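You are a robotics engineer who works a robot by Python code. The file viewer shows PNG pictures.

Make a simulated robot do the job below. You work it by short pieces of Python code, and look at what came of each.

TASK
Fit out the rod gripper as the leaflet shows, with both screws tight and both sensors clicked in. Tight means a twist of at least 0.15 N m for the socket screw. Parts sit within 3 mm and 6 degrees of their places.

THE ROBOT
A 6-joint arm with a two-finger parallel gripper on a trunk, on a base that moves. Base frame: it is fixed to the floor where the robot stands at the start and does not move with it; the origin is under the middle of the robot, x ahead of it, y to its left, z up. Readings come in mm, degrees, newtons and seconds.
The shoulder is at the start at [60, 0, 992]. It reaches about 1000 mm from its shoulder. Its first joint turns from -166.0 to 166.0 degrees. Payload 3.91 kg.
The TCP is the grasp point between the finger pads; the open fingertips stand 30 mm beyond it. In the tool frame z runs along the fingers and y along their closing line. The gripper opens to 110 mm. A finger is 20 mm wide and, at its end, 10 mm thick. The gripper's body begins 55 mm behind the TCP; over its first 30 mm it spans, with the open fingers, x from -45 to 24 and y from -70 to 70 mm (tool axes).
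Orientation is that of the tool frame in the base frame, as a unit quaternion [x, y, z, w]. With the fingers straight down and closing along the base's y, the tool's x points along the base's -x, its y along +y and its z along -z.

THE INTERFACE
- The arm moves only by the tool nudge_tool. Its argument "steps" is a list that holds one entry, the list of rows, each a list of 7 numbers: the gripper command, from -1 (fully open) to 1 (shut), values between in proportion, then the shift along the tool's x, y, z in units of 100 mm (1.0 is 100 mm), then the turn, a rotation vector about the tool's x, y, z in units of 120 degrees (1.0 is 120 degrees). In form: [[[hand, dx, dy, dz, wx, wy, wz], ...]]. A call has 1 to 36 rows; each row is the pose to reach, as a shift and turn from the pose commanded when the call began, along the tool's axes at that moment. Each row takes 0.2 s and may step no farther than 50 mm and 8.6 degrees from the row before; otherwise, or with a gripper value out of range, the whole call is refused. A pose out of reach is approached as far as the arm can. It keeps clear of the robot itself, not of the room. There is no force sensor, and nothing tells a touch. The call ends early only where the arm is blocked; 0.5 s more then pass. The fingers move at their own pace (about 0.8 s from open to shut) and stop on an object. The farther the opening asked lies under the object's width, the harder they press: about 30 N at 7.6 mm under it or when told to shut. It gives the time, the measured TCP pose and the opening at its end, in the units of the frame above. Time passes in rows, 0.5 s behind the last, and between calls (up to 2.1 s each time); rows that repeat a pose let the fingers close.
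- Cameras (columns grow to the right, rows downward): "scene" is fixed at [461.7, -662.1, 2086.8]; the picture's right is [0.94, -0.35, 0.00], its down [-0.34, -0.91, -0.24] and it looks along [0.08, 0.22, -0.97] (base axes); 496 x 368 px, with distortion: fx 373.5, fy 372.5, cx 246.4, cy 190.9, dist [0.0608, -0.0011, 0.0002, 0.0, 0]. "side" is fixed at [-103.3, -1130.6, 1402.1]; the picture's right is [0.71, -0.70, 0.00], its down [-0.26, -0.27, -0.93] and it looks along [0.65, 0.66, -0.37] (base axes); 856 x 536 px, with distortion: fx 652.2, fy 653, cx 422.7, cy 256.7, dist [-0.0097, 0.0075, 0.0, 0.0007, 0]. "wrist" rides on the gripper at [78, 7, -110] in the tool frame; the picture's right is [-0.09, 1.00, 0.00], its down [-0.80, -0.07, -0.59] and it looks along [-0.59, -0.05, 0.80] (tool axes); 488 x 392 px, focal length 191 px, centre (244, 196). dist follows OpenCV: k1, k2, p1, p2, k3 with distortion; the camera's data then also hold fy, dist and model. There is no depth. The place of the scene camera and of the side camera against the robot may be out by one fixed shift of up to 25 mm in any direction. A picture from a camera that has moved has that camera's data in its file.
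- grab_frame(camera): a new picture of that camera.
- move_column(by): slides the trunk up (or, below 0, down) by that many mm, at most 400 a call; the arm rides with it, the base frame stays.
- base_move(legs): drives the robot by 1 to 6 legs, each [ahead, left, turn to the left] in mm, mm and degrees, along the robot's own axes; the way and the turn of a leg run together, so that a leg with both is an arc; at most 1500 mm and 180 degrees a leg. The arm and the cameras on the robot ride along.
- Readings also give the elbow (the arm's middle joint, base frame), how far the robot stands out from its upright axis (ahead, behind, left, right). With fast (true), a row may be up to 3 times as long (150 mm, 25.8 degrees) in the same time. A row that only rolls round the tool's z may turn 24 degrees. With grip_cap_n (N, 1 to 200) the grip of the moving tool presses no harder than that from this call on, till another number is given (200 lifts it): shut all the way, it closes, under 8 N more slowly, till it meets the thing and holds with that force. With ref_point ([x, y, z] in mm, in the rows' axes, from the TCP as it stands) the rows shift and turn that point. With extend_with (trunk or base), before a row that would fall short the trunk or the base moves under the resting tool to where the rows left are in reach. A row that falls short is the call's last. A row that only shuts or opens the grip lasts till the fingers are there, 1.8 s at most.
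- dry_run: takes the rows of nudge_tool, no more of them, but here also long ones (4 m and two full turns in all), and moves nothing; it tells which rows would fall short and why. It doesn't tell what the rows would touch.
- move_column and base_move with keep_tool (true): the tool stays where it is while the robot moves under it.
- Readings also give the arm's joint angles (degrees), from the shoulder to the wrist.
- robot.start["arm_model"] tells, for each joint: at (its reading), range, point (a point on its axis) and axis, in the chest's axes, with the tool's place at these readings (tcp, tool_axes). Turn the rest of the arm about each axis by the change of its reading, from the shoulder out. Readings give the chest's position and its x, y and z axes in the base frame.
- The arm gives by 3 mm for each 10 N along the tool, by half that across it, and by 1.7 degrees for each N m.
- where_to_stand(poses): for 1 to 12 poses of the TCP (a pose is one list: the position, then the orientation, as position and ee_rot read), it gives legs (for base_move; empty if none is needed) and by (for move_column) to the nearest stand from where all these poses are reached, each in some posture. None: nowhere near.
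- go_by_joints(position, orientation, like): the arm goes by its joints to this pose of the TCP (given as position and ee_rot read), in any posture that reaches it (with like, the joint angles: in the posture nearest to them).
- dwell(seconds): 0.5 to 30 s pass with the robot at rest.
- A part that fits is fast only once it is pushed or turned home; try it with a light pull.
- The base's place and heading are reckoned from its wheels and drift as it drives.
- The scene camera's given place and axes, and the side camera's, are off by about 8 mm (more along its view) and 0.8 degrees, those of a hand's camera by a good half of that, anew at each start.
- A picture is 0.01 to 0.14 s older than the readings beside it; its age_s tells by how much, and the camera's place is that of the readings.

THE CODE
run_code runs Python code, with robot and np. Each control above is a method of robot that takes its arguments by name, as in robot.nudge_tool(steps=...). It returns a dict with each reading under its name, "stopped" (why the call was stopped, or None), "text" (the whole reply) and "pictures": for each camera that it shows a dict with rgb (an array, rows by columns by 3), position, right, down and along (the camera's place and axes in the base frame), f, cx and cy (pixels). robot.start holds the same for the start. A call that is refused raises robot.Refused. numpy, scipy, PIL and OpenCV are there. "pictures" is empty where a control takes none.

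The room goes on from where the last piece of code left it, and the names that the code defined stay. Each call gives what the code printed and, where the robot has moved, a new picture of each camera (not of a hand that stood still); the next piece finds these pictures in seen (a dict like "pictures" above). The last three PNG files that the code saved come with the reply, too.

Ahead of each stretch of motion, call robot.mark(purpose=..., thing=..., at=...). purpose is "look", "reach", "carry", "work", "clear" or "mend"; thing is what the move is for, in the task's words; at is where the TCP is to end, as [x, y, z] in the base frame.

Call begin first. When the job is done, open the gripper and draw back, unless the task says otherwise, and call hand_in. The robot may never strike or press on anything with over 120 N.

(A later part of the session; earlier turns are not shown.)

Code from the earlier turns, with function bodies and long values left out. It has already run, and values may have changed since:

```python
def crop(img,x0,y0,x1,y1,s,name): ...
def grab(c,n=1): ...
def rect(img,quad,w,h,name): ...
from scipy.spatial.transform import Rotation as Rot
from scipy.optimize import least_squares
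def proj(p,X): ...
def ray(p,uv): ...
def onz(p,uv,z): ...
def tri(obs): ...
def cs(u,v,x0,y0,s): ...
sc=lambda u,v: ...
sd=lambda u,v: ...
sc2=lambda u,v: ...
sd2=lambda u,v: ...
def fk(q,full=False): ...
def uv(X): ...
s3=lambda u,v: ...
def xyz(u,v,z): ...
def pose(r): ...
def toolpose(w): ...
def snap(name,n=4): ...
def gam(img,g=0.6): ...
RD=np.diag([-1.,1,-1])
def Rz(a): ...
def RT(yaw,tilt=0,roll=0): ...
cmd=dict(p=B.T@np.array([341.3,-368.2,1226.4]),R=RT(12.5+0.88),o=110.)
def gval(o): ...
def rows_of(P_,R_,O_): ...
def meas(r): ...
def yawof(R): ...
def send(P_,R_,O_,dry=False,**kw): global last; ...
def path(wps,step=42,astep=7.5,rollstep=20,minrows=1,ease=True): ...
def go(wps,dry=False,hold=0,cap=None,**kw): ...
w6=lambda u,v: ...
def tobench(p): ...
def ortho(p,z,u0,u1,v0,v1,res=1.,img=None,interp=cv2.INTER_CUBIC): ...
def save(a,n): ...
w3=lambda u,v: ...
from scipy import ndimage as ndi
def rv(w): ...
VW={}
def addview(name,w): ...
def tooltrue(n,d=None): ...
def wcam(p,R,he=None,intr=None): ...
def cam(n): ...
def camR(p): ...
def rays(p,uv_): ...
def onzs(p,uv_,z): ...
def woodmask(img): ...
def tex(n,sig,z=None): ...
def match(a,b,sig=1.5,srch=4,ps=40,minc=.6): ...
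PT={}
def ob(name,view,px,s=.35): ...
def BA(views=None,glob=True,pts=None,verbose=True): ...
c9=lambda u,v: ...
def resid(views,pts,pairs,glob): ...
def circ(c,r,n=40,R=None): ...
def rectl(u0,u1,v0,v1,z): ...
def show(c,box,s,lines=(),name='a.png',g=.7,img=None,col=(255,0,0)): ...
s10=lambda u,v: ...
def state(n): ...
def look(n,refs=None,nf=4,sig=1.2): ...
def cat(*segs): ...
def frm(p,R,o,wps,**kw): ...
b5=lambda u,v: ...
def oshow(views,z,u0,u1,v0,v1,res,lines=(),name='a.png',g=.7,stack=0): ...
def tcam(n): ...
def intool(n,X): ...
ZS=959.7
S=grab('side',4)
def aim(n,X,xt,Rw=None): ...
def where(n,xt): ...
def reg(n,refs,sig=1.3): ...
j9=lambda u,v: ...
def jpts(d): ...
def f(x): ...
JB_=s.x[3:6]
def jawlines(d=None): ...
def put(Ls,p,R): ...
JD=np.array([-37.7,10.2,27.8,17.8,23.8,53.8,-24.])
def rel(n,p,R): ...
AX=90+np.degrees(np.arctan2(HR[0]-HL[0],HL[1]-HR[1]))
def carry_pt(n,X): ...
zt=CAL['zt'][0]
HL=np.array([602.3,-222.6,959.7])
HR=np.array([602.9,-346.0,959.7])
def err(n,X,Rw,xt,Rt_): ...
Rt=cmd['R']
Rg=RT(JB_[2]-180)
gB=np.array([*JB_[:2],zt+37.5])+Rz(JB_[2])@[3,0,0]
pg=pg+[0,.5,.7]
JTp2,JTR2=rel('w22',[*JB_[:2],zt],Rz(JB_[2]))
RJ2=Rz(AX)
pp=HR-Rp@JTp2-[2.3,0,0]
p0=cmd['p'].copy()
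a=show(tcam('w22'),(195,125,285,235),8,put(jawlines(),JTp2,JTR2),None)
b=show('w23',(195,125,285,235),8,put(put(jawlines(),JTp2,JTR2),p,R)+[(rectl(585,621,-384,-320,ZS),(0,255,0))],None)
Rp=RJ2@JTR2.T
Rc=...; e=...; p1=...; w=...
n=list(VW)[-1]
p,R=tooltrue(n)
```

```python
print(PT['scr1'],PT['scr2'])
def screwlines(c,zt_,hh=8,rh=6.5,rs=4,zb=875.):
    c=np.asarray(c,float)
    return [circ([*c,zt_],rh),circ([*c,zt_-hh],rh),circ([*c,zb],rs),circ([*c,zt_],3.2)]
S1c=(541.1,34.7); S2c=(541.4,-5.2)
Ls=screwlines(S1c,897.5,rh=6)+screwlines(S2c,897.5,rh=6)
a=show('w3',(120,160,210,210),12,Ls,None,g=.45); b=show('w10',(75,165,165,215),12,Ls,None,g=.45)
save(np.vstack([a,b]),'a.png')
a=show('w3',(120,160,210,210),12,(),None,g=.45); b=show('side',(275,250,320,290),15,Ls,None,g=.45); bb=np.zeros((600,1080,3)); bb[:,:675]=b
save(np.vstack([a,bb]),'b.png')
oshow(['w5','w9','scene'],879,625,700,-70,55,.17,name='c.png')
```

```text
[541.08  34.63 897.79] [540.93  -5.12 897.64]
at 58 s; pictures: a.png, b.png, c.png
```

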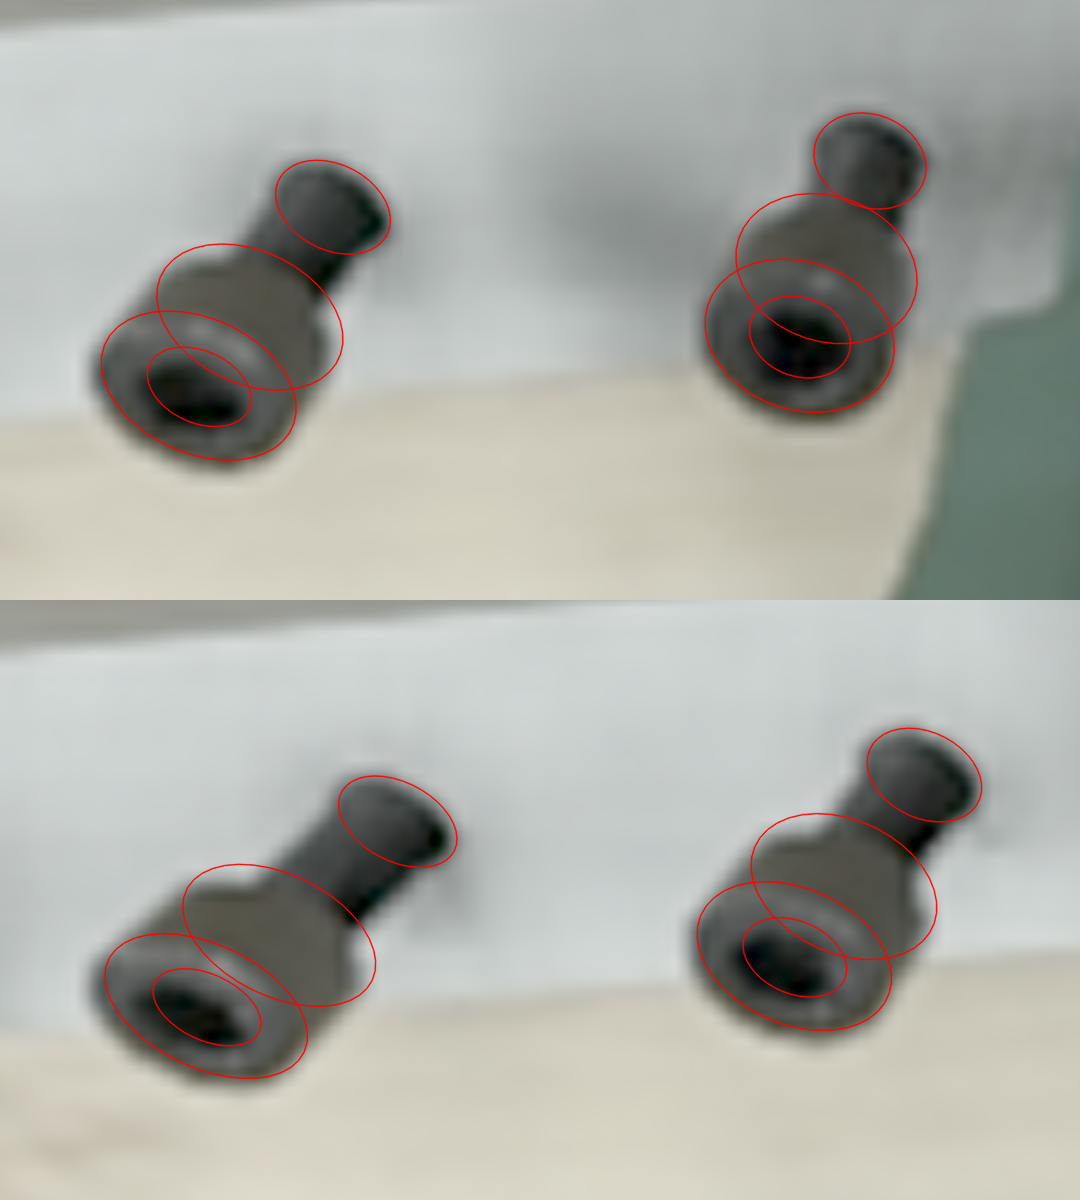

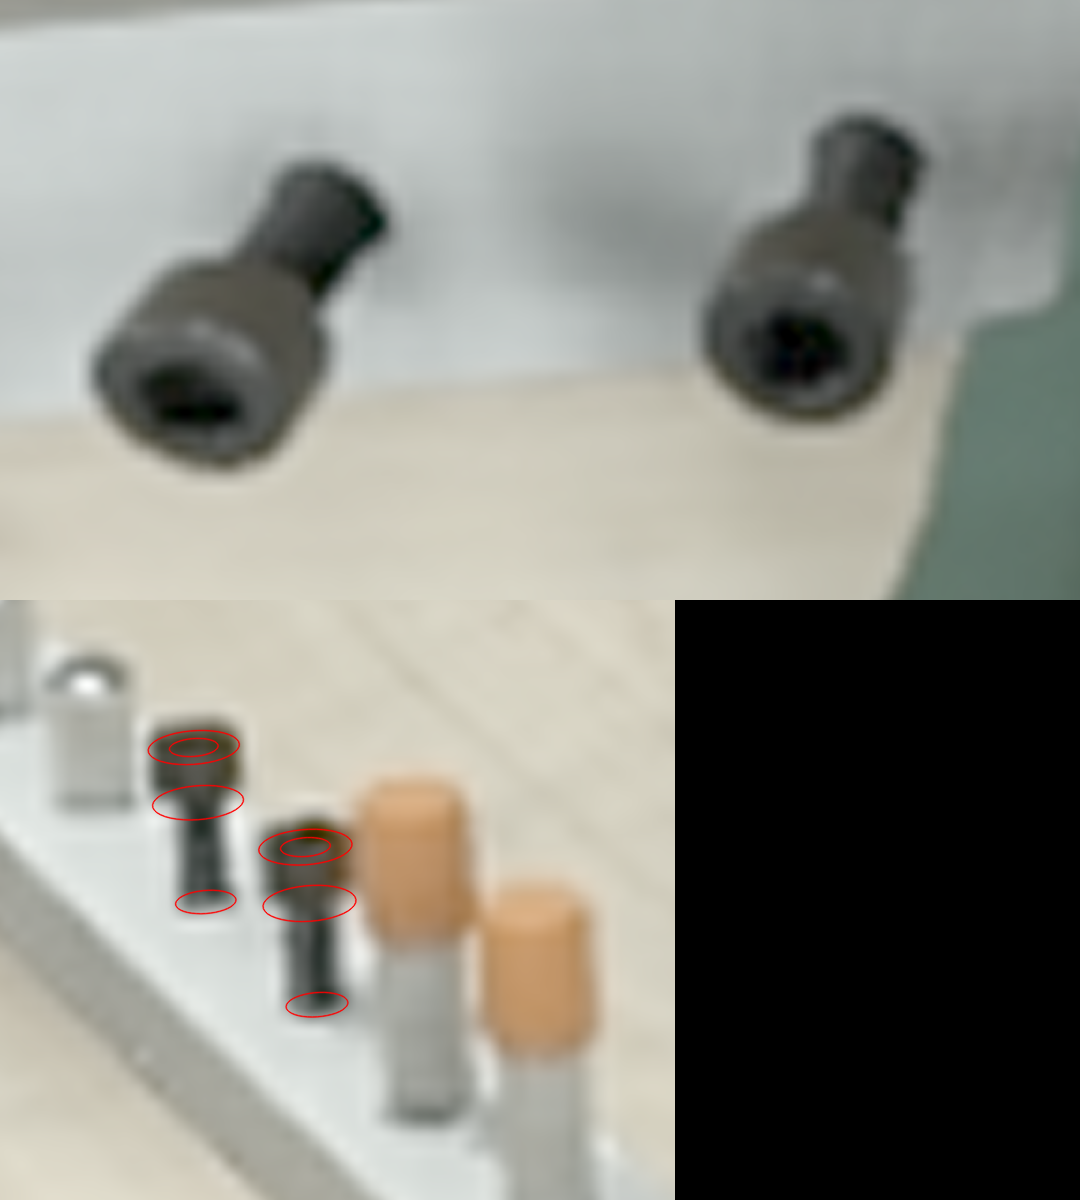

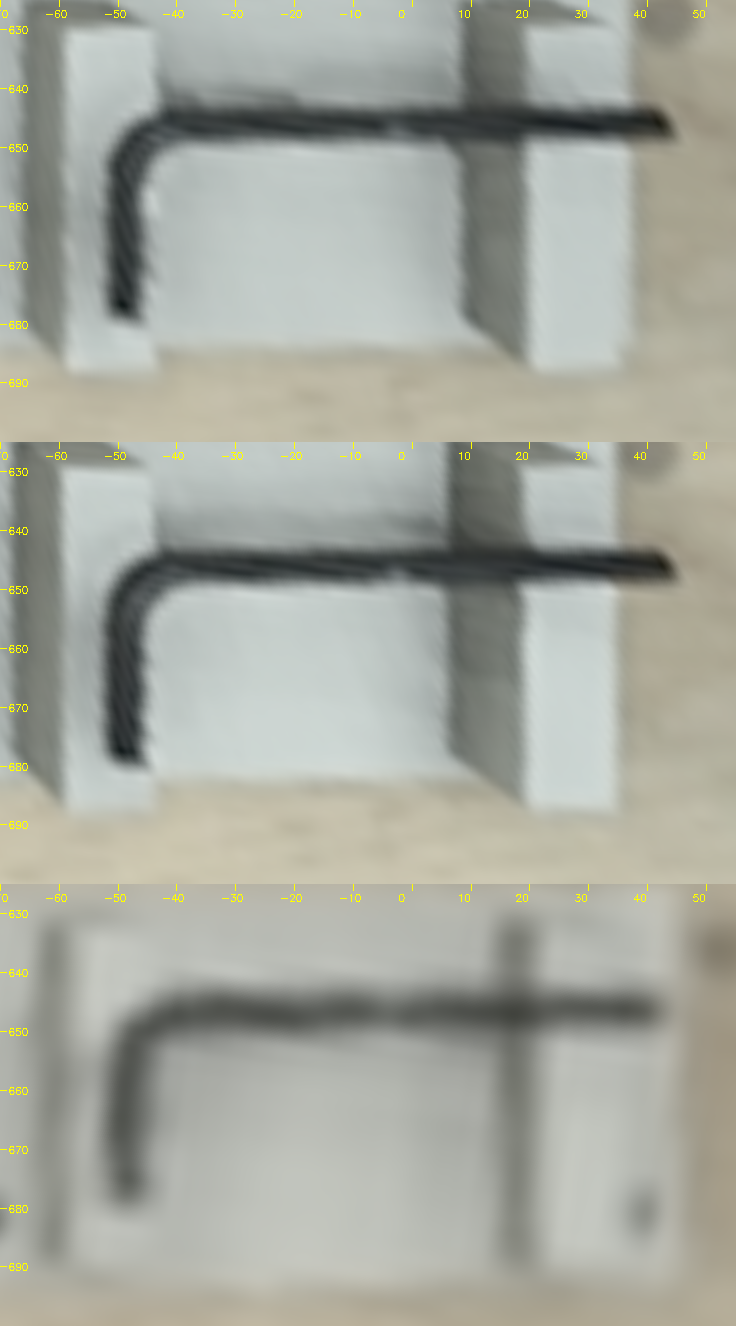

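```python
def shift(a,b,box):
    x0,y0,x1,y1=box
    A=np.log(VW[a]['rgb'].mean(-1)+5).astype(np.float32); Bq=np.log(VW[b]['rgb'].mean(-1)+5).astype(np.float32)
    yy,xx=np.mgrid[y0:y1,x0:x1]
    def f(x): return (x[2]*ndi.map_coordinates(Bq,[yy+x[1],xx+x[0]],order=3)+x[3]-A[y0:y1,x0:x1]).ravel()
    return least_squares(f,[0,0,1,0]).x[:2]
for a,b in [('w5','w6'),('w6','w7'),('w7','w8'),('w8','w9'),('w12','w13'),('w13','w14')]: print(a,b,shift(a,b,(235,176,246,184)).round(3).tolist())
def fingerlines(o,x0=0,y0=-.35,zt_=30,hw=9.5):
    out=[]
    for s in(-1,1):
        yi=y0+s*o/2; yo=y0+s*(o/2+10)
        out.append(np.array([[x0+hw,yi,zt_],[x0+hw,yo,zt_],[x0-hw,yo,zt_],[x0-hw,yi,zt_],[x0+hw,yi,zt_]]))
        for x in(-hw,hw): out.append(np.array([[x0+x,yo,zt_],[x0+x,yo,zt_-25]]))
    return out
cS=cam('side'); cS['rgb']=S['rgb']; p,R=tooltrue('w5')
a=show(cS,(355,225,395,270),14,put(fingerlines(10.4),p,R),None); b=show(cS,(355,225,395,270),14,put(fingerlines(10.4,-1.7,zt_=33.2),p,R),None)
save(np.hstack([a,b]),'a.png')
ims=[]
for n,c,z in [('w3',(540.7,114.4),893.8),('w4',(540.7,114.4),893.8),('w2',(540.7,114.4),893.8),('w12',HL[:2],976.15),('w13',HL[:2],976.15),('w14',HL[:2],976.15)]:
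    q=proj(cam(n),[*c,z])[0]; ims.append(show(n,(q[0]-12,q[1]-12,q[0]+12,q[1]+12),18,[circ([*c,z],4),circ([*c,z-2],6)],None,g=.8)[:430,:430])
save(np.vstack([np.hstack(ims[:3]),np.hstack(ims[3:])]),'b.png')
```

```text
w5 w6 [0.0, -0.0]
w6 w7 [0.0, -0.027]
w7 w8 [0.002, 0.056]
w8 w9 [-0.0, -0.002]
w12 w13 [0.002, -0.002]
w13 w14 [0.0, 0.049]
at 58 s; pictures: a.png, b.png
```

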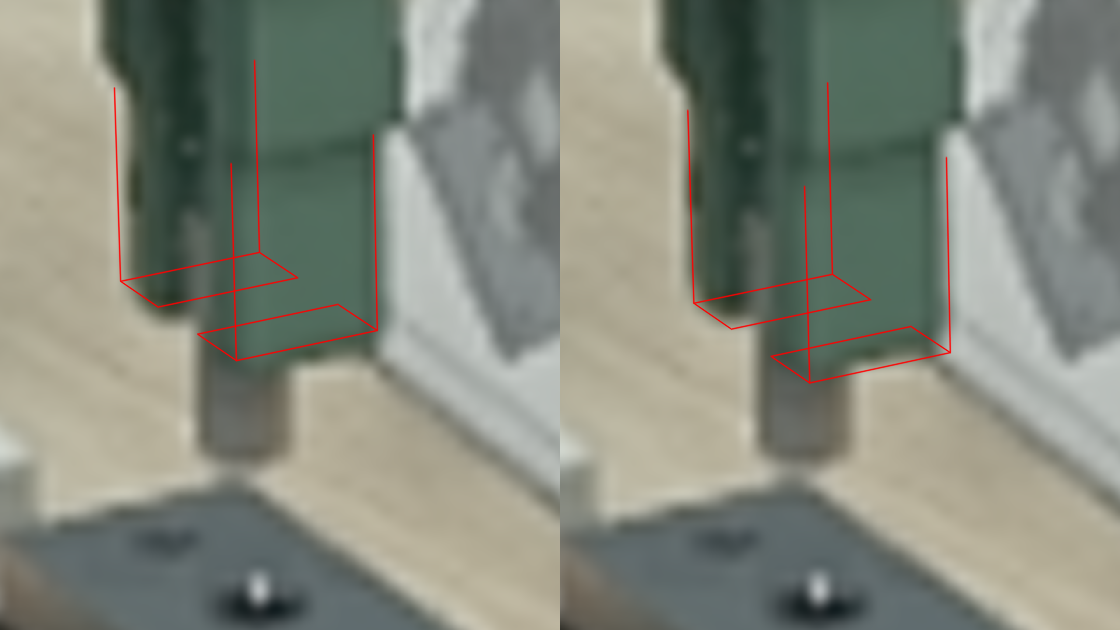

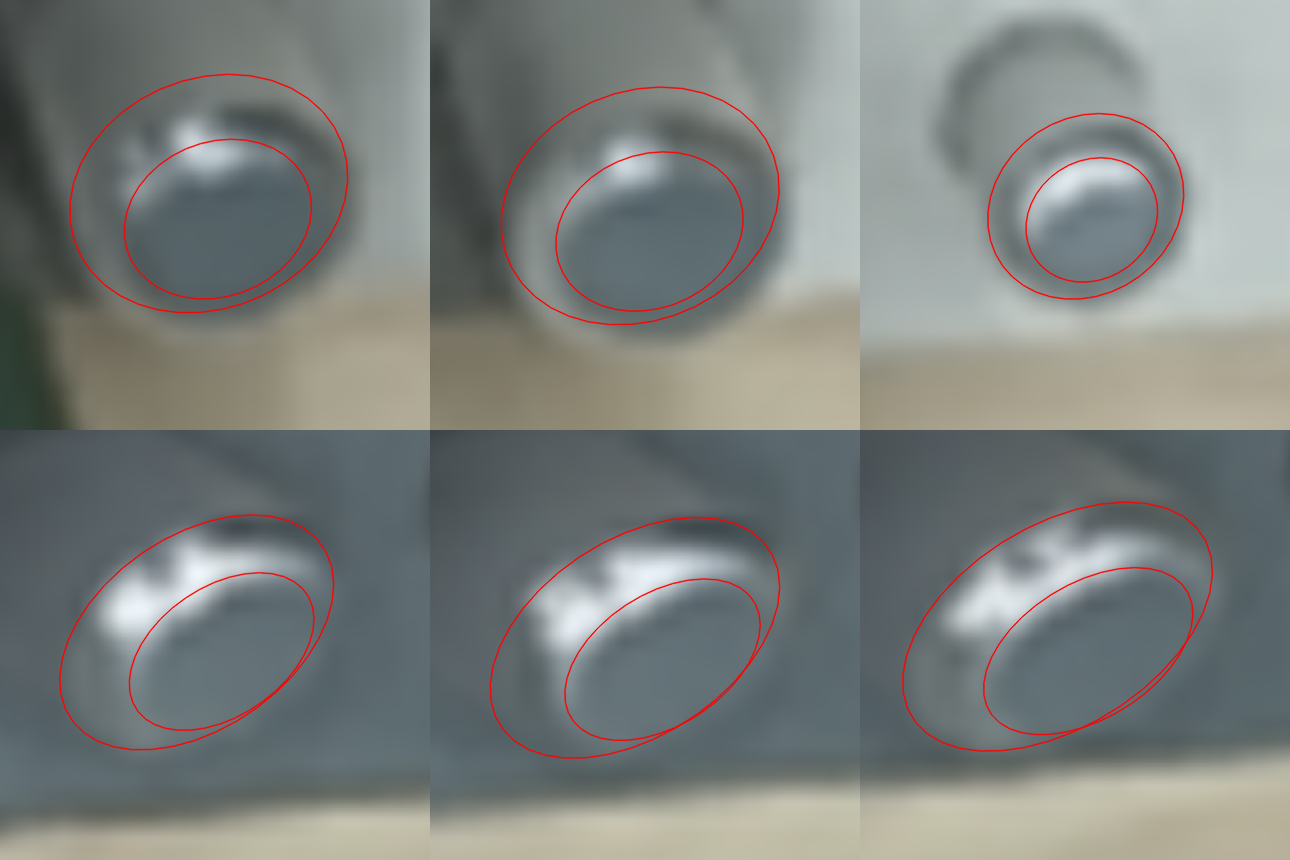

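```python
AXT=np.array([-1.6,-.35]); TIP=33.2
robot.mark(purpose='clear',thing='second jaw',at=xyz(601,-343,1056).tolist())
p1=cmd['p']+[0,0,3.8]; Rt=cmd['R']
send([p1,p1],[Rt]*2,[0,52])
S2c=np.array([541.3,-5.2]); S1c=np.array([541.0,34.7])
gS=np.array([S2c[0]-1.6,S2c[1]+.35,892.2+TIP])
robot.mark(purpose='reach',thing='first screw',at=xyz(*gS).tolist())
pg=gS-[-.6,-.8,0]; Rfix=rv([.05,.1,-.05])@RT(0)
go([(p1+[0,0,30],Rt,52),(p1+[-4,10,60],RT(-86),52),((560,-180,1055),RT(-40),34),(pg+[2,-14,72],RT(-5),24),(pg+[0,0,32],Rfix,24),(pg+[0,0,6],Rfix,24),(pg,Rfix,24)],step=40)
look('w26',['w3','w4','w2','w10'])
print(intool('w26',[*S2c,891.2]))
show('w26',(190,135,290,215),12,screwlines(S2c,898.4,7.2,6,3),g=.5)
```

```text
n=2 t=59.0 cmd=[ 601.41 -344.73  997.92] meas-cmd=[ 2.06 -0.23 -0.12] rot=[-0.21 -0.2  -0.31] open=52.0 q=[-24.6, 34.4, 0.0, 99.6, 0.3, 46.0, 127.7] stop=None
n=15 t=62.8 cmd=[540.3   -4.05 925.4 ] meas-cmd=[1.23 2.22 1.2 ] rot=[0.15 0.15 0.03] open=24.8 q=[-52.8, 60.5, 0.0, 60.8, 0.3, 58.6, 66.1] stop=None
  match w3 (32, array([0.03, 0.13]))
  match w4 (34, array([0.04, 0.14]))
  match w2 (53, array([0.03, 0.09]))
  match w10 (21, array([0.04, 0.22]))
  sd [0.03 0.04 0.03 0.01 0.02 0.  ]
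w26 true [541.54  -3.5  926.23] true-cmd [1.24 0.55 0.83] rot-cmd [0.04 0.13 0.02] d [-0.51 -0.26  0.04 -0.01 -0.06 -0.03] meas-true [-0.01  1.66  0.37]
[ 0.1  -1.76 35.03]
at 63 s; pictures: scene, wrist, side, a.png
```

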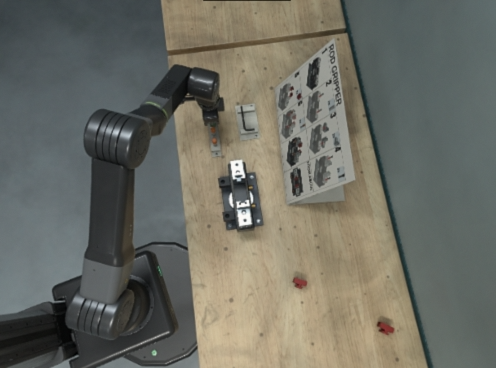

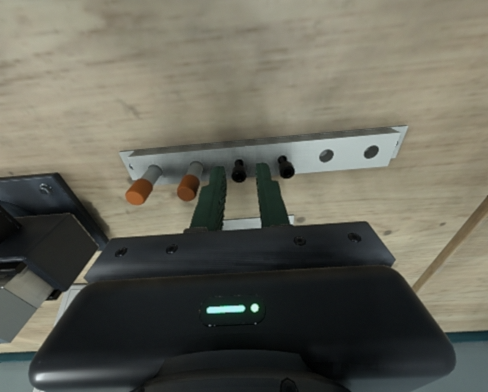

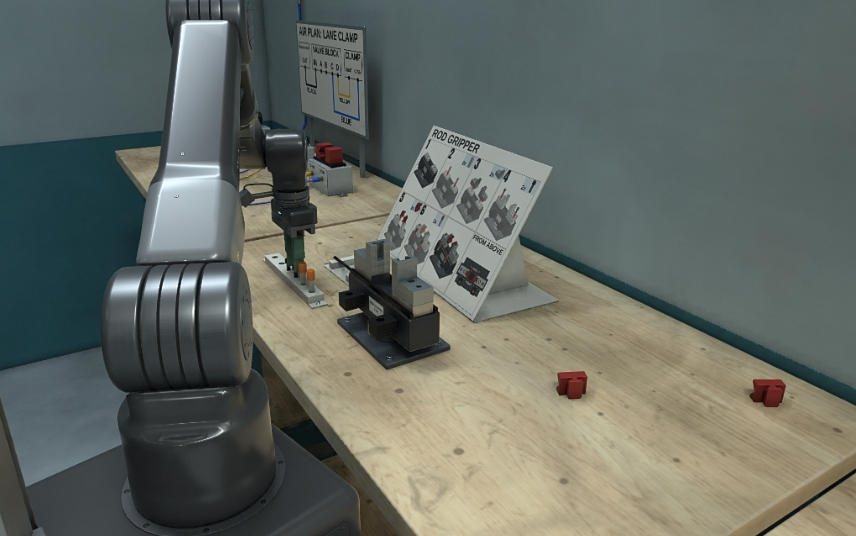

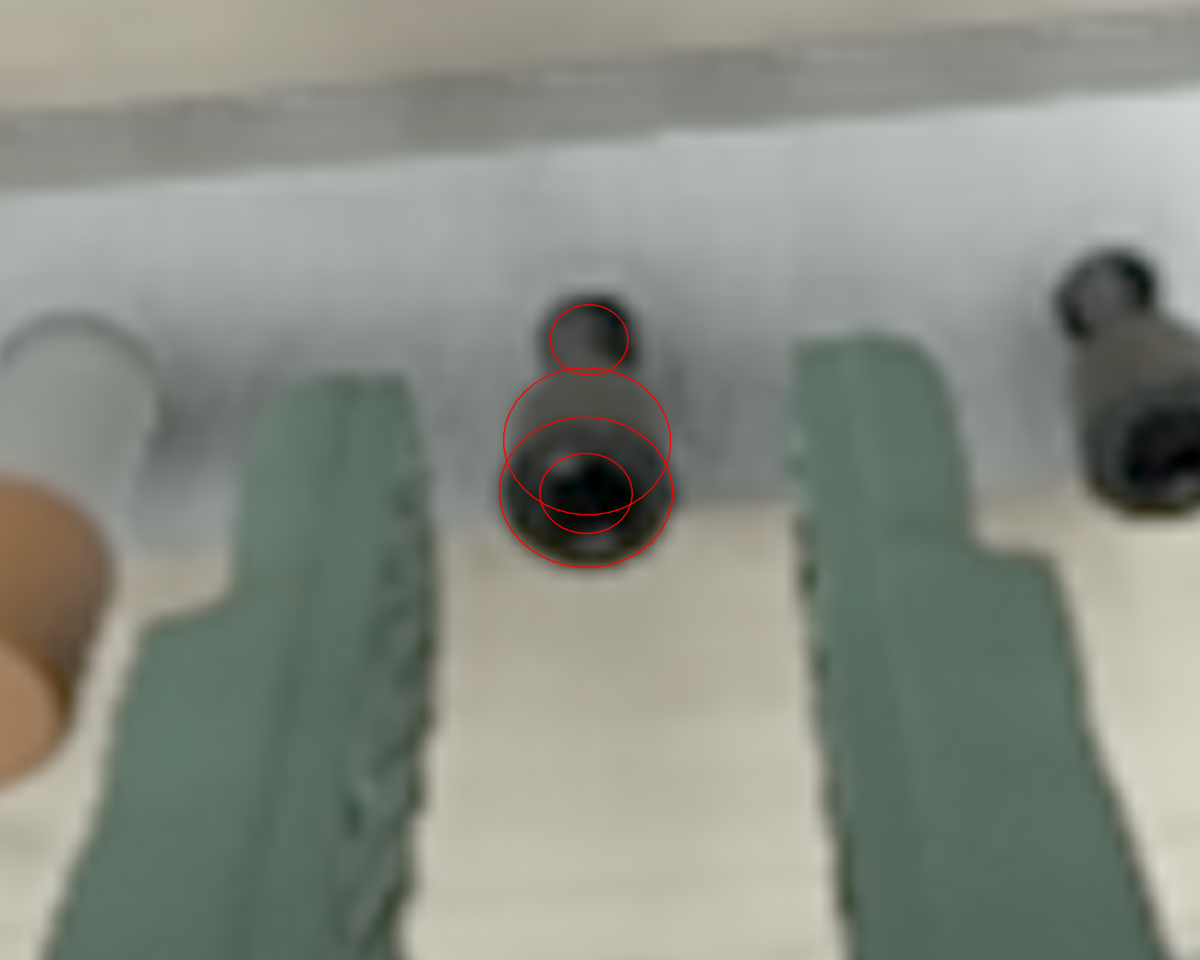

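```python
def rollR(R,a): return R@Rz(a)     # a>0: clockwise seen from above
def rollpath(wps,a_tot,o,t0=0.,t1=1.,n=None,step=40,R0=None,p0=None):
    sv=dict(cmd)
    if p0 is not None: cmd['p']=np.array(p0,float)
    R0=cmd['R'] if R0 is None else R0
    m=int(np.ceil(abs(a_tot)/(t1-t0)/19))+1 if n is None else n
    P_,_,_=path([(w,) for w in wps],step=step,minrows=m); cmd.update(sv); n=len(P_)
    t=(np.arange(n)+1)/n; s=np.clip((t-t0)/(t1-t0),0,1); s=.75*s+.25*(3*s*s-2*s**3)
    return P_,[rollR(R0,a_tot*k) for k in s],[o]*n
pg=cmd['p']+[-1.6,-1.3,-1.8]; Rg=cmd['R']
send([pg,pg,pg],[Rg]*3,[19,0,0])
look('w27',['w26','w3','w2'])
print(intool('w27',[*S2c,891.2]))
TL=np.array([602.1,-198.6]); TR=np.array([603.0,-370.0]); ZJ=984.
robot.mark(purpose='carry',thing='first screw',at=xyz(*TL,1026).tolist())
a=([pg+[0,0,7],pg+[0,0,20]],[Rg]*2,[0,0])
h=np.array([TL[0]-.3,TL[1]-.6,ZJ+65+8])
b=rollpath([pg+[2,-4,65],(582,-130,1060),h+[-1,6,8],h],-208,0,p0=pg+[0,0,20],t1=.9)
print([round(np.degrees(Rot.from_matrix(x.T@y).magnitude()),1) for x,y in zip([Rg]+b[1][:-1],b[1])])
try:
    send(*cat(a,b,([h],[b[1][-1]],[0])))
    look('w28',['w5','w17','w12','w1','side'])
    sT=intool('w27',[*S2c,898.4]); Ls=[circ(sT,6),circ(sT+[0,0,7.2],6),circ(sT+[0,0,39],3)]
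    a=show(tcam('w27'),(215,125,265,195),13,Ls,None,g=.5); b=show(tcam('w28'),(215,125,265,195),13,Ls,None,g=.5); save(np.hstack([a,b]),'a.png')
except robot.Refused as e: print('refused',e)
```

```text
n=3 t=63.7 cmd=[538.7   -5.35 923.6 ] meas-cmd=[1.74 3.38 1.8 ] rot=[0.04 0.14 0.03] open=11.6 q=[-52.9, 60.3, 0.0, 61.2, 0.3, 58.5, 66.2] stop=None
  match w26 (56, array([0.02, 0.04]))
  match w3 (33, array([0.06, 0.15]))
  match w2 (54, array([0.03, 0.08]))
  sd [0.02 0.02 0.01 0.01 0.01 0.  ]
w27 true [539.83  -4.93 926.37] true-cmd [1.13 0.42 2.77] rot-cmd [-0.02  0.18  0.01] d [ 0.29 -0.58  1.09  0.01 -0.1  -0.09] meas-true [ 0.6   2.96 -0.97]
[-1.64 -0.29 35.16]
[np.float64(13.3), np.float64(15.0), np.float64(16.3), np.float64(17.3), np.float64(18.1), np.float64(18.5), np.float64(18.6), np.float64(18.3), np.float64(17.8), np.float64(17.0), np.float64(15.8), np.float64(14.3), np.float64(7.8), np.float64(0.0)]
refused row 3 steps farther than a row can; nothing moved
at 64 s; pictures: scene, wrist, side
```

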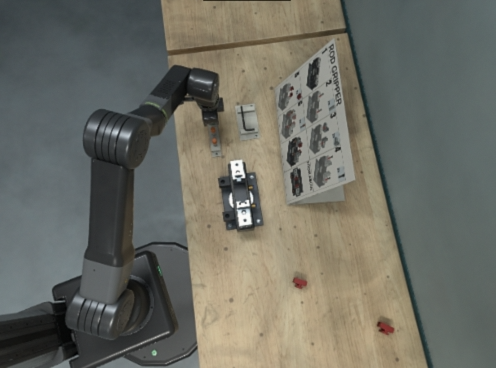

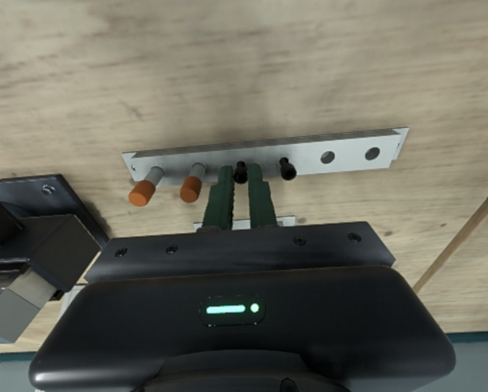

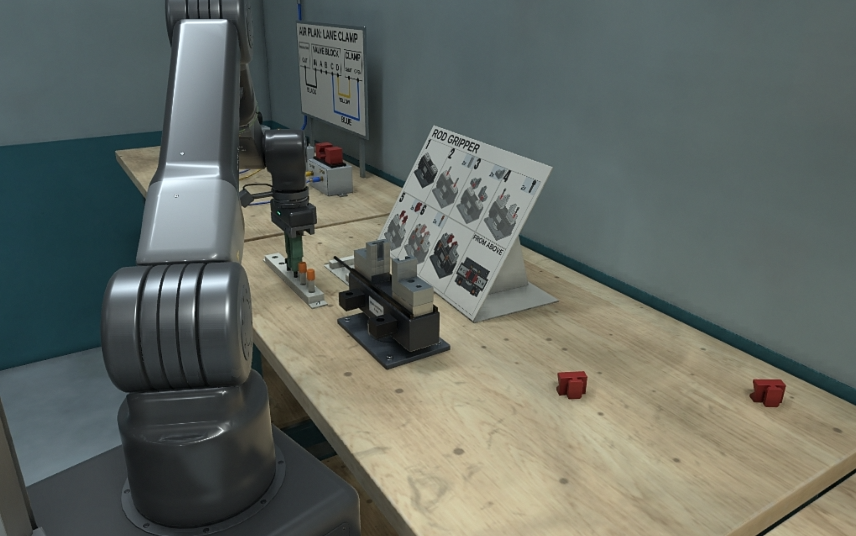

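```python
def rows_of(P_,R_,O_):
    out=[]; prev=np.zeros(3)
    for p,R,o in zip(P_,R_,O_):
        d=cmd['R'].T@(p-cmd['p'])/100; w=Rot.from_matrix(cmd['R'].T@R).as_rotvec(degrees=True); a=np.linalg.norm(w)
        if a>1e-6: w=min([w/a*(a+360*k) for k in(-1,0,1)],key=lambda x:np.linalg.norm(x-prev))
        prev=w; out.append([gval(o)]+[float(round(x,7)) for x in d]+[float(round(x,7)) for x in w/120])
    return out
a=([pg+[0,0,7],pg+[0,0,18],pg+[0,0,30]],[Rg]*3,[0]*3)
h=np.array([TL[0]-.3,TL[1]-.6,ZJ+67+8])
b=rollpath([pg+[2,-4,68],(582,-130,1062),h+[-1,6,8],h],-208,0,p0=pg+[0,0,30],t1=.9)
send(*cat(a,b,([h],[b[1][-1]],[0])),fast=True)
look('w28',['w5','w17','w12','w1','side'])
sT=intool('w27',[*S2c,898.4]); Ls=[circ(sT,6),circ(sT+[0,0,7.2],6),circ(sT+[0,0,39],3)]
a=show(tcam('w27'),(215,125,265,195),13,Ls,None,g=.5); b=show(tcam('w28'),(215,125,265,195),13,Ls,None,g=.5); save(np.hstack([a,b]),'a.png')
```

```text
n=18 t=67.5 cmd=[ 601.8 -199.2 1059. ] meas-cmd=[0.66 2.02 1.5 ] rot=[ 0.02  0.05 -0.05] open=11.6 q=[-37.6, 36.9, 0.0, 81.3, 0.1, 61.8, -156.9] stop=None
  match w5 (49, array([0.07, 0.09]))
  match w17 (34, array([0.05, 0.09]))
  match w12 (60, array([0.06, 0.1 ]))
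  match w1 (89, array([0.08, 0.12]))
  match side (111, array([0.07, 0.14]))
  sd [0.04 0.03 0.02 0.   0.01 0.  ]
w28 true [ 603.74 -198.3  1060.75] true-cmd [1.94 0.9  1.75] rot-cmd [-0.1  -0.   -0.16] d [ 3.18 -2.63  0.07 -0.1   0.01 -0.04] meas-true [-1.28  1.12 -0.25]
at 68 s; pictures: scene, wrist, side, a.png
```

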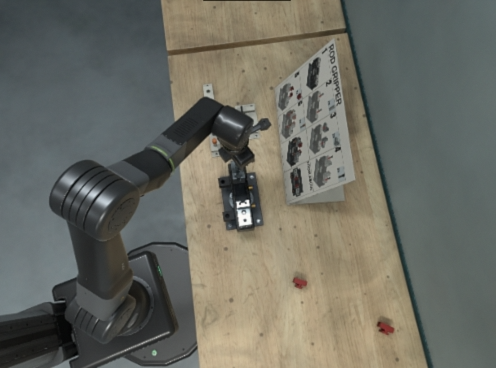

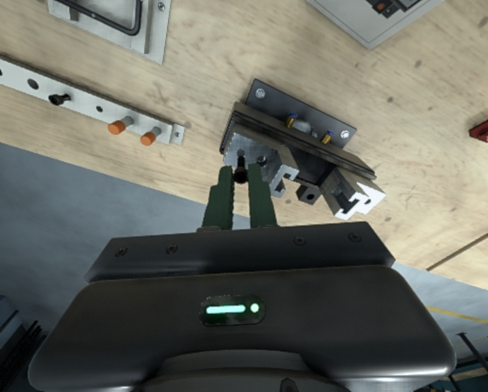

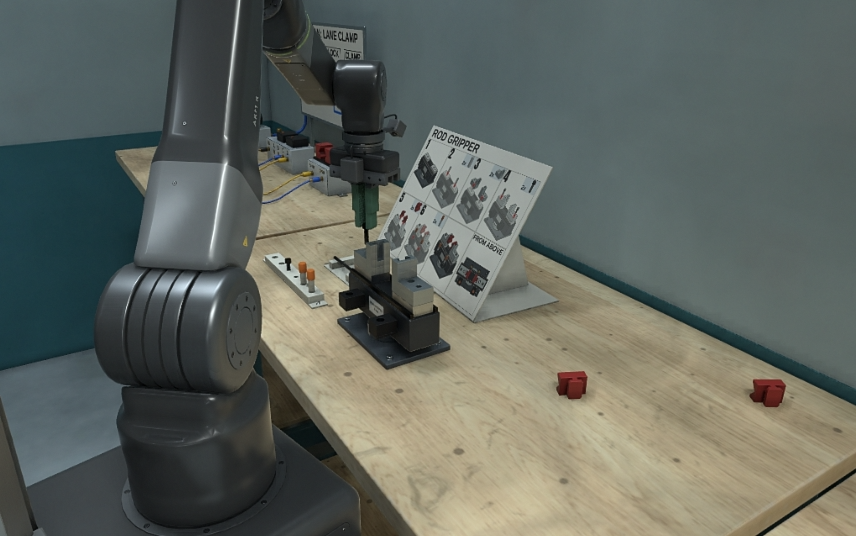

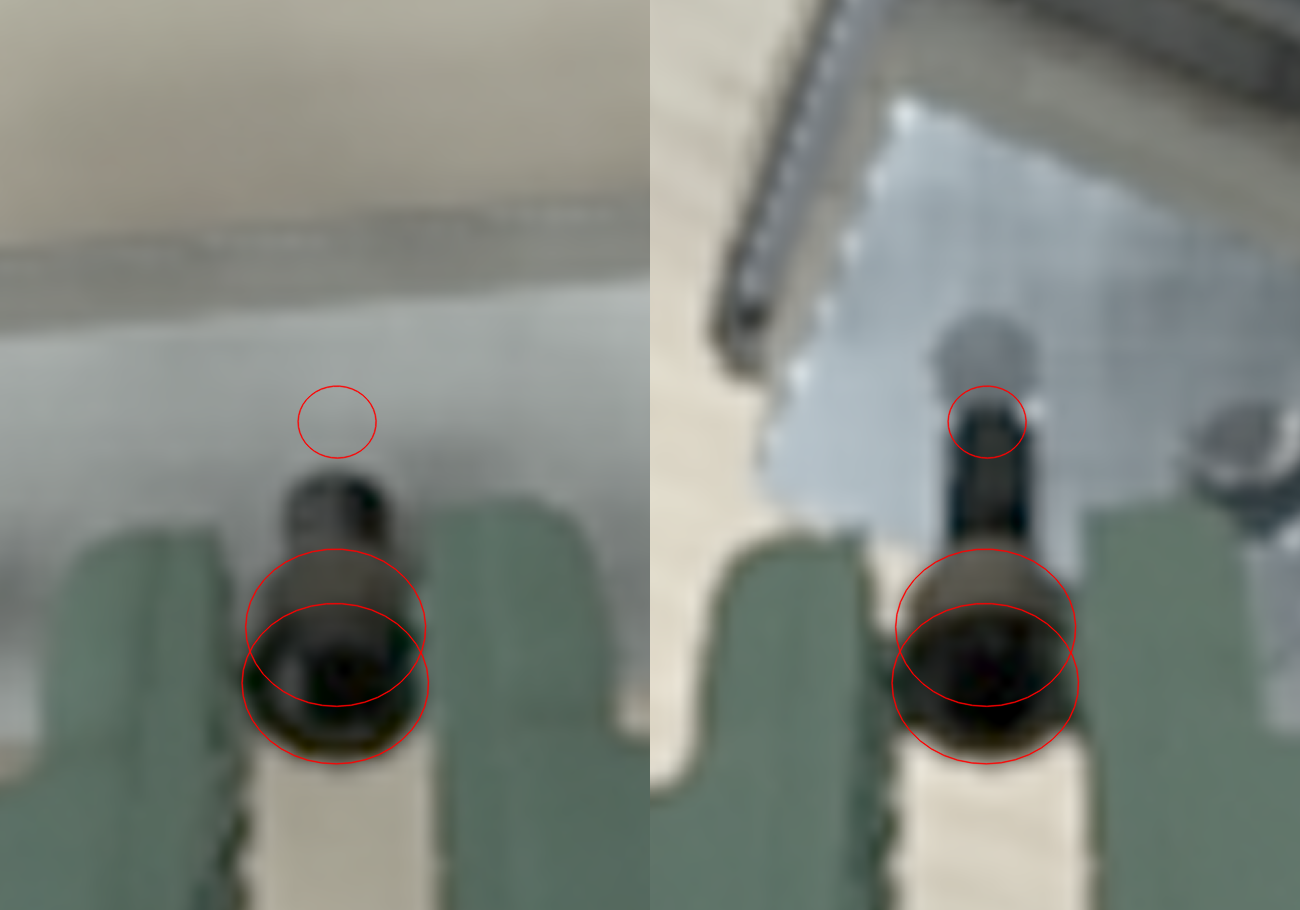

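```python
def sideshot(n=6):
    c=cam('side'); c['rgb']=grab('side',n)['rgb']; return c
cS=sideshot(); p,R=tooltrue('w28'); print(sT)
a=show(cS,(350,210,385,255),20,put(Ls+fingerlines(11.6,-1.6,zt_=33.2),p,R),None); b=show(cS,(350,210,385,255),20,(),None); save(np.hstack([a,b]),'a.png')
g=cS['rgb'].mean(-1)
for y in range(226,246):
    row=g[y,360:375]; print(y,row.round().astype(int))
print(proj(cS,p+np.array([sT+[0,0,k] for k in(10,20,30,39)])@R.T))
oshow(['w28'],ZJ,578,626,-240,-178,.06,[circ([*TL,ZJ],4.5),circ([*HL[:2],ZJ],6.5)],'b.png')
```

```text
[-1.6  -0.28 27.96]
226 [47 86 29  2  3 20 56 52 55 57 62 61 56 52 49]
227 [119 159  55   2   1  20  56  52  56  56  59  56  49  47  90]
228 [154 164 108  39   0  18  55  50  48  50  50  51  82 116 154]
229 [148 151 162 177  36   0  11  31  40  83  89 112 138 149 151]
230 [144 143 144 166  52   2   0  17 102 160 151 150 145 137 134]
231 [146 145 148 161  28   0   1  16 101 147 141 146 146 141 136]
232 [143 142 144 162  28   4   2  10  91 148 136 134 138 141 140]
233 [136 137 142 156  51  10   6  11  91 155 144 137 131 134 142]
234 [129 132 137 152  60  13   8  11  90 150 146 148 146 136 137]
235 [136 132 134 147  75  14   7  10  85 156 146 142 144 142 142]
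236 [133 133 137 147  54   7   8   4  60 151 144 141 136 133 139]
237 [135 133 137 148  56  12  17   5  58 147 138 137 140 139 135]
238 [140 138 139 146  72  14  16   5  58 143 135 134 134 143 146]
239 [139 142 141 149  81  14  13   5  58 145 136 138 140 140 141]
240 [141 139 143 148  84  16  17   4  52 151 142 141 143 141 135]
241 [136 142 143 148  95  19  22  13  31 133 120 112  94  78  60]
242 [131 134 140 148  94  30  46  50  54  74  56  59  62  64  56]
243 [130 133 134 139  99  37  73  70  60  56  55  56  50  46  42]
244 [131 136 136 142 137  81  72  80  75  56  56  58  58  57  63]
245 [131 138 139 139 152 139  87  80  83  81  64  68  82  94 105]
[[365.63 229.15]
 [365.78 234.69]
 [365.93 240.19]
 [366.06 245.1 ]]
at 68 s; pictures: a.png, b.png
```

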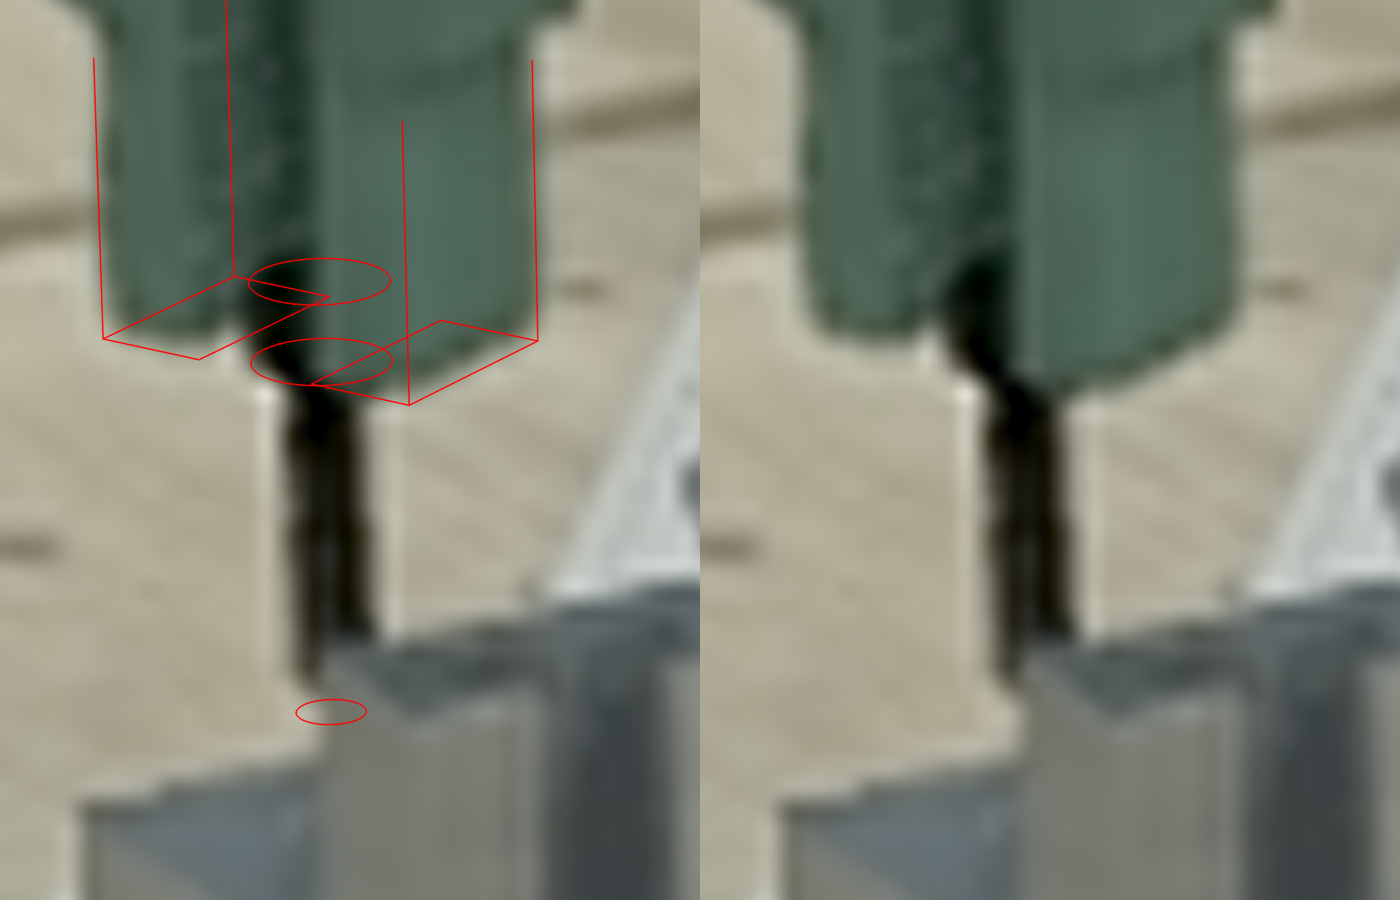

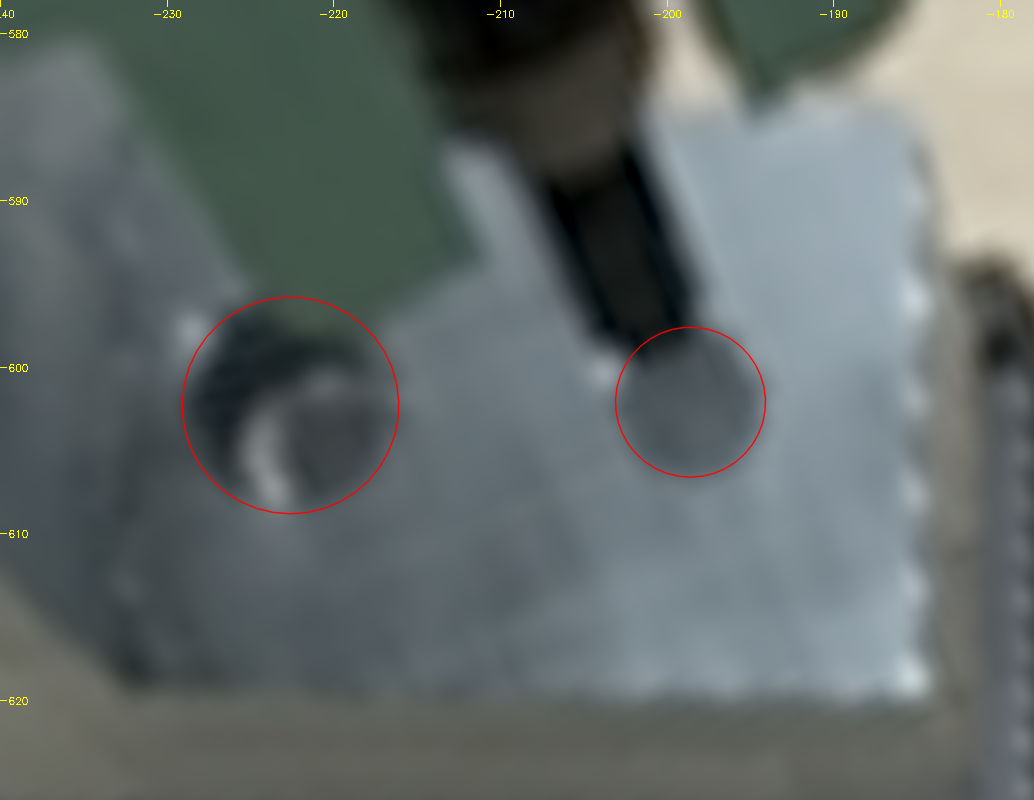

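```python
sTip=np.array([-1.5,-.3,65.]); print(where('w28',sTip)-[*TL,ZJ])
p,R=tooltrue('w28'); Rw=RT(yawof(R))
p1,Rc=aim('w28',[*TL,ZJ+5],sTip,Rw); p1=p1+[0,.3,.6]
zs=[0,3,7,13,20,26,30,32]
send([p1-[0,0,k] for k in zs],[Rc]*len(zs),[0]*len(zs))
look('w29',['w28','w12','w5']); print(where('w29',sTip)-[*TL,960.1])
a=show(tcam('w28'),(215,125,265,195),13,Ls,None,g=.5); b=show(tcam('w29'),(215,125,265,195),13,Ls,None,g=.5); save(np.hstack([a,b]),'a.png')
```

```text
[ 0.06 -0.19 11.76]
n=8 t=69.4 cmd=[ 601.63 -198.76 1020.85] meas-cmd=[-1.02  2.1   2.55] rot=[ 0.04  0.29 -0.16] open=11.6 q=[-37.4, 40.1, 0.0, 83.0, 0.4, 56.9, -157.1] stop=None
  match w28 (107, array([0.02, 0.04]))
  match w12 (42, array([0.03, 0.1 ]))
  match w5 (41, array([0.06, 0.08]))
  sd [0.03 0.02 0.01 0.   0.01 0.  ]
w29 true [ 603.78 -197.69 1023.97] true-cmd [2.15 1.07 3.12] rot-cmd [-0.01  0.21 -0.2 ] d [ 2.22 -1.68  0.45 -0.06  0.07  0.04] meas-true [-3.18  1.03 -0.57]
[-0.03  0.58 -1.13]
at 69 s; pictures: scene, wrist, side, a.png
```

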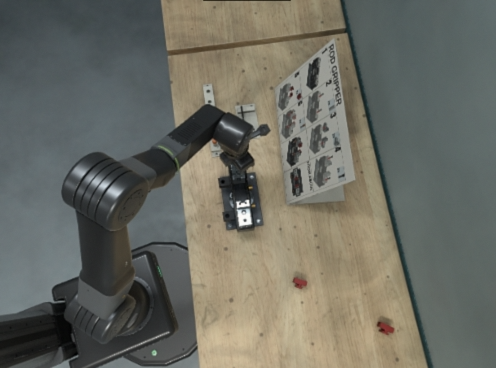

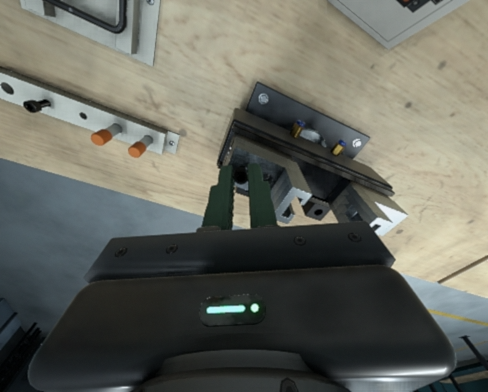

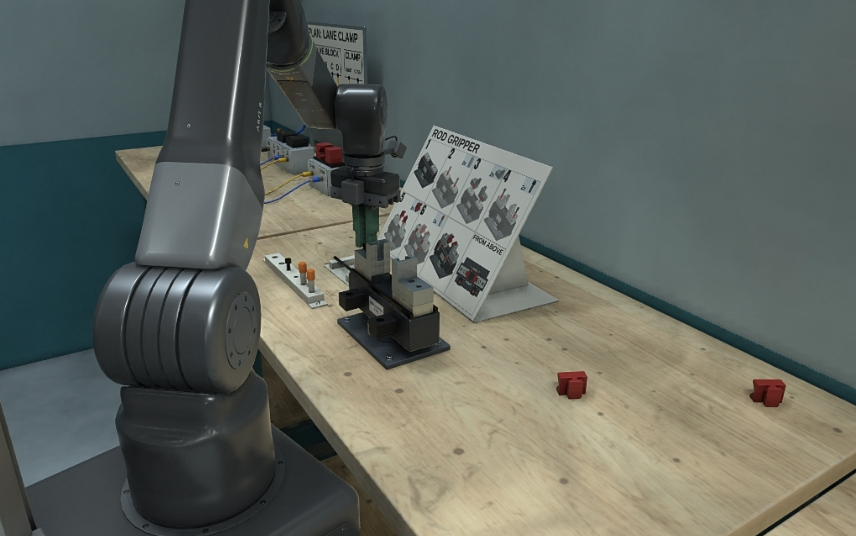

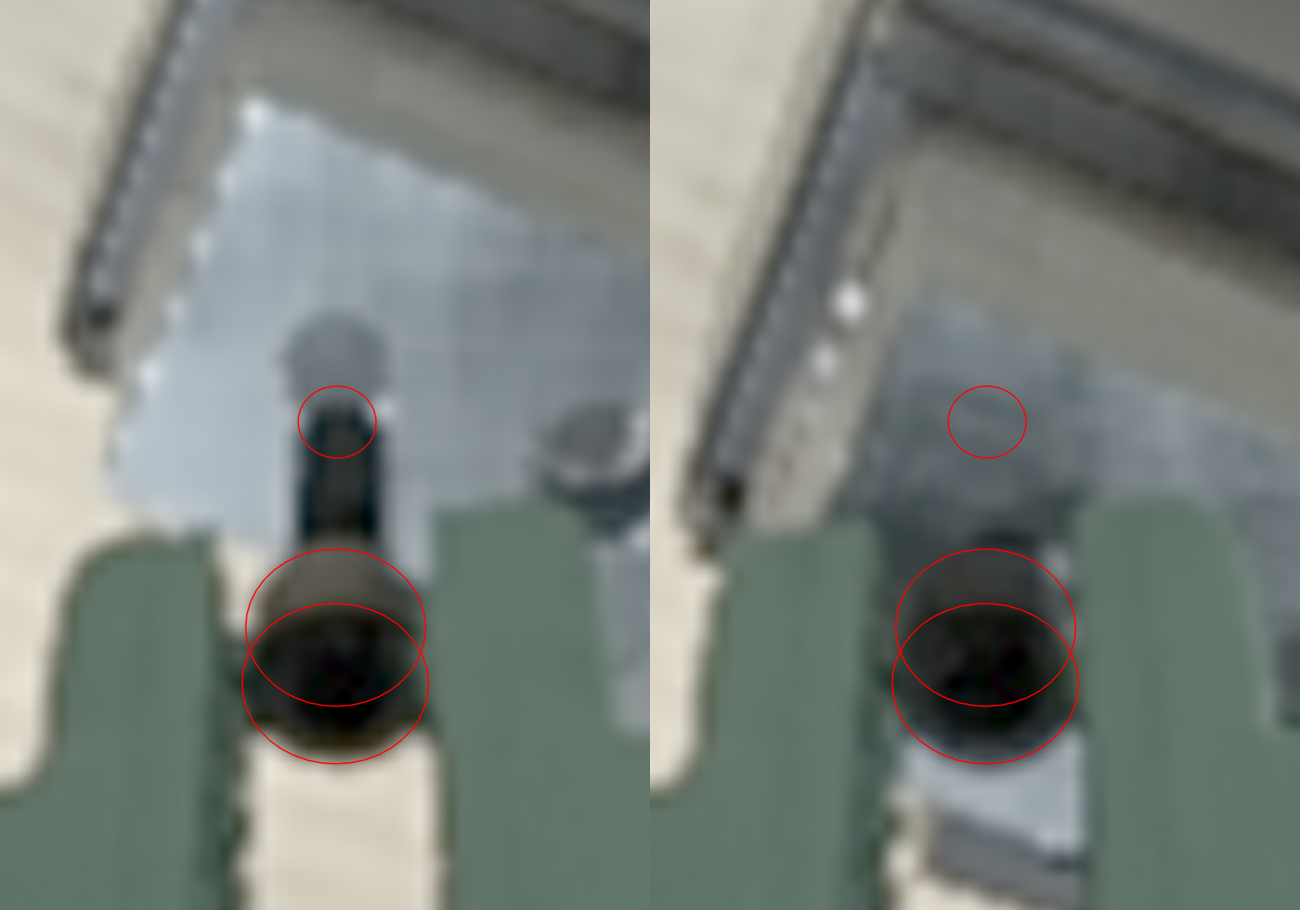

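```python
def rolls(R0,a,p,o,mx=22.5):
    n=int(np.ceil(abs(a)/mx+.9)); w=np.ones(n); w[0]=.6; w[-1]=.5
    if n<3: w[:]=1
    s=np.cumsum(w)/w.sum()*a
    return [np.array(p,float)]*n,[rollR(R0,k) for k in s],[o]*n
robot.mark(purpose='work',thing='first screw, turn in',at=xyz(*TL,1019).tolist())
p1=cmd['p']+[0,-.5,-.5]; Rc=cmd['R']
send(*cat(([p1],[Rc],[0]),rolls(Rc,322,p1,0)))
look('w30',['w17','w20','w28','w5']); print(where('w30',sTip)-[*TL,960.1], where('w30',[*AXT,30]),where('w29',[*AXT,30]))
a=show(tcam('w29'),(215,125,265,195),13,Ls,None,g=.5); b=show(tcam('w30'),(215,125,265,195),13,Ls,None,g=.5); save(np.hstack([a,b]),'a.png')
```

```text
n=17 t=73.2 cmd=[ 601.63 -199.26 1020.35] meas-cmd=[-0.    1.69  1.65] rot=[0.15 0.05 0.14] open=11.6 q=[-37.5, 40.0, 0.0, 83.3, 0.3, 56.5, 164.7] stop=None
  match w17 (47, array([0.02, 0.07]))
  match w20 (42, array([0.03, 0.08]))
  match w28 (63, array([0.04, 0.07]))
  match w5 (28, array([0.05, 0.04]))
  sd [0.03 0.03 0.02 0.01 0.01 0.  ]
w30 true [ 602.81 -196.9  1022.75] true-cmd [1.19 2.36 2.4 ] rot-cmd [0.12 0.05 0.13] d [ 2.   -0.82 -0.96 -0.11 -0.08  0.04] meas-true [-1.19 -0.67 -0.75]
[-0.23  0.69 -2.36] [ 601.82 -198.11  992.74] [ 602.09 -198.08  993.97]
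at 73 s; pictures: scene, wrist, side, a.png
```

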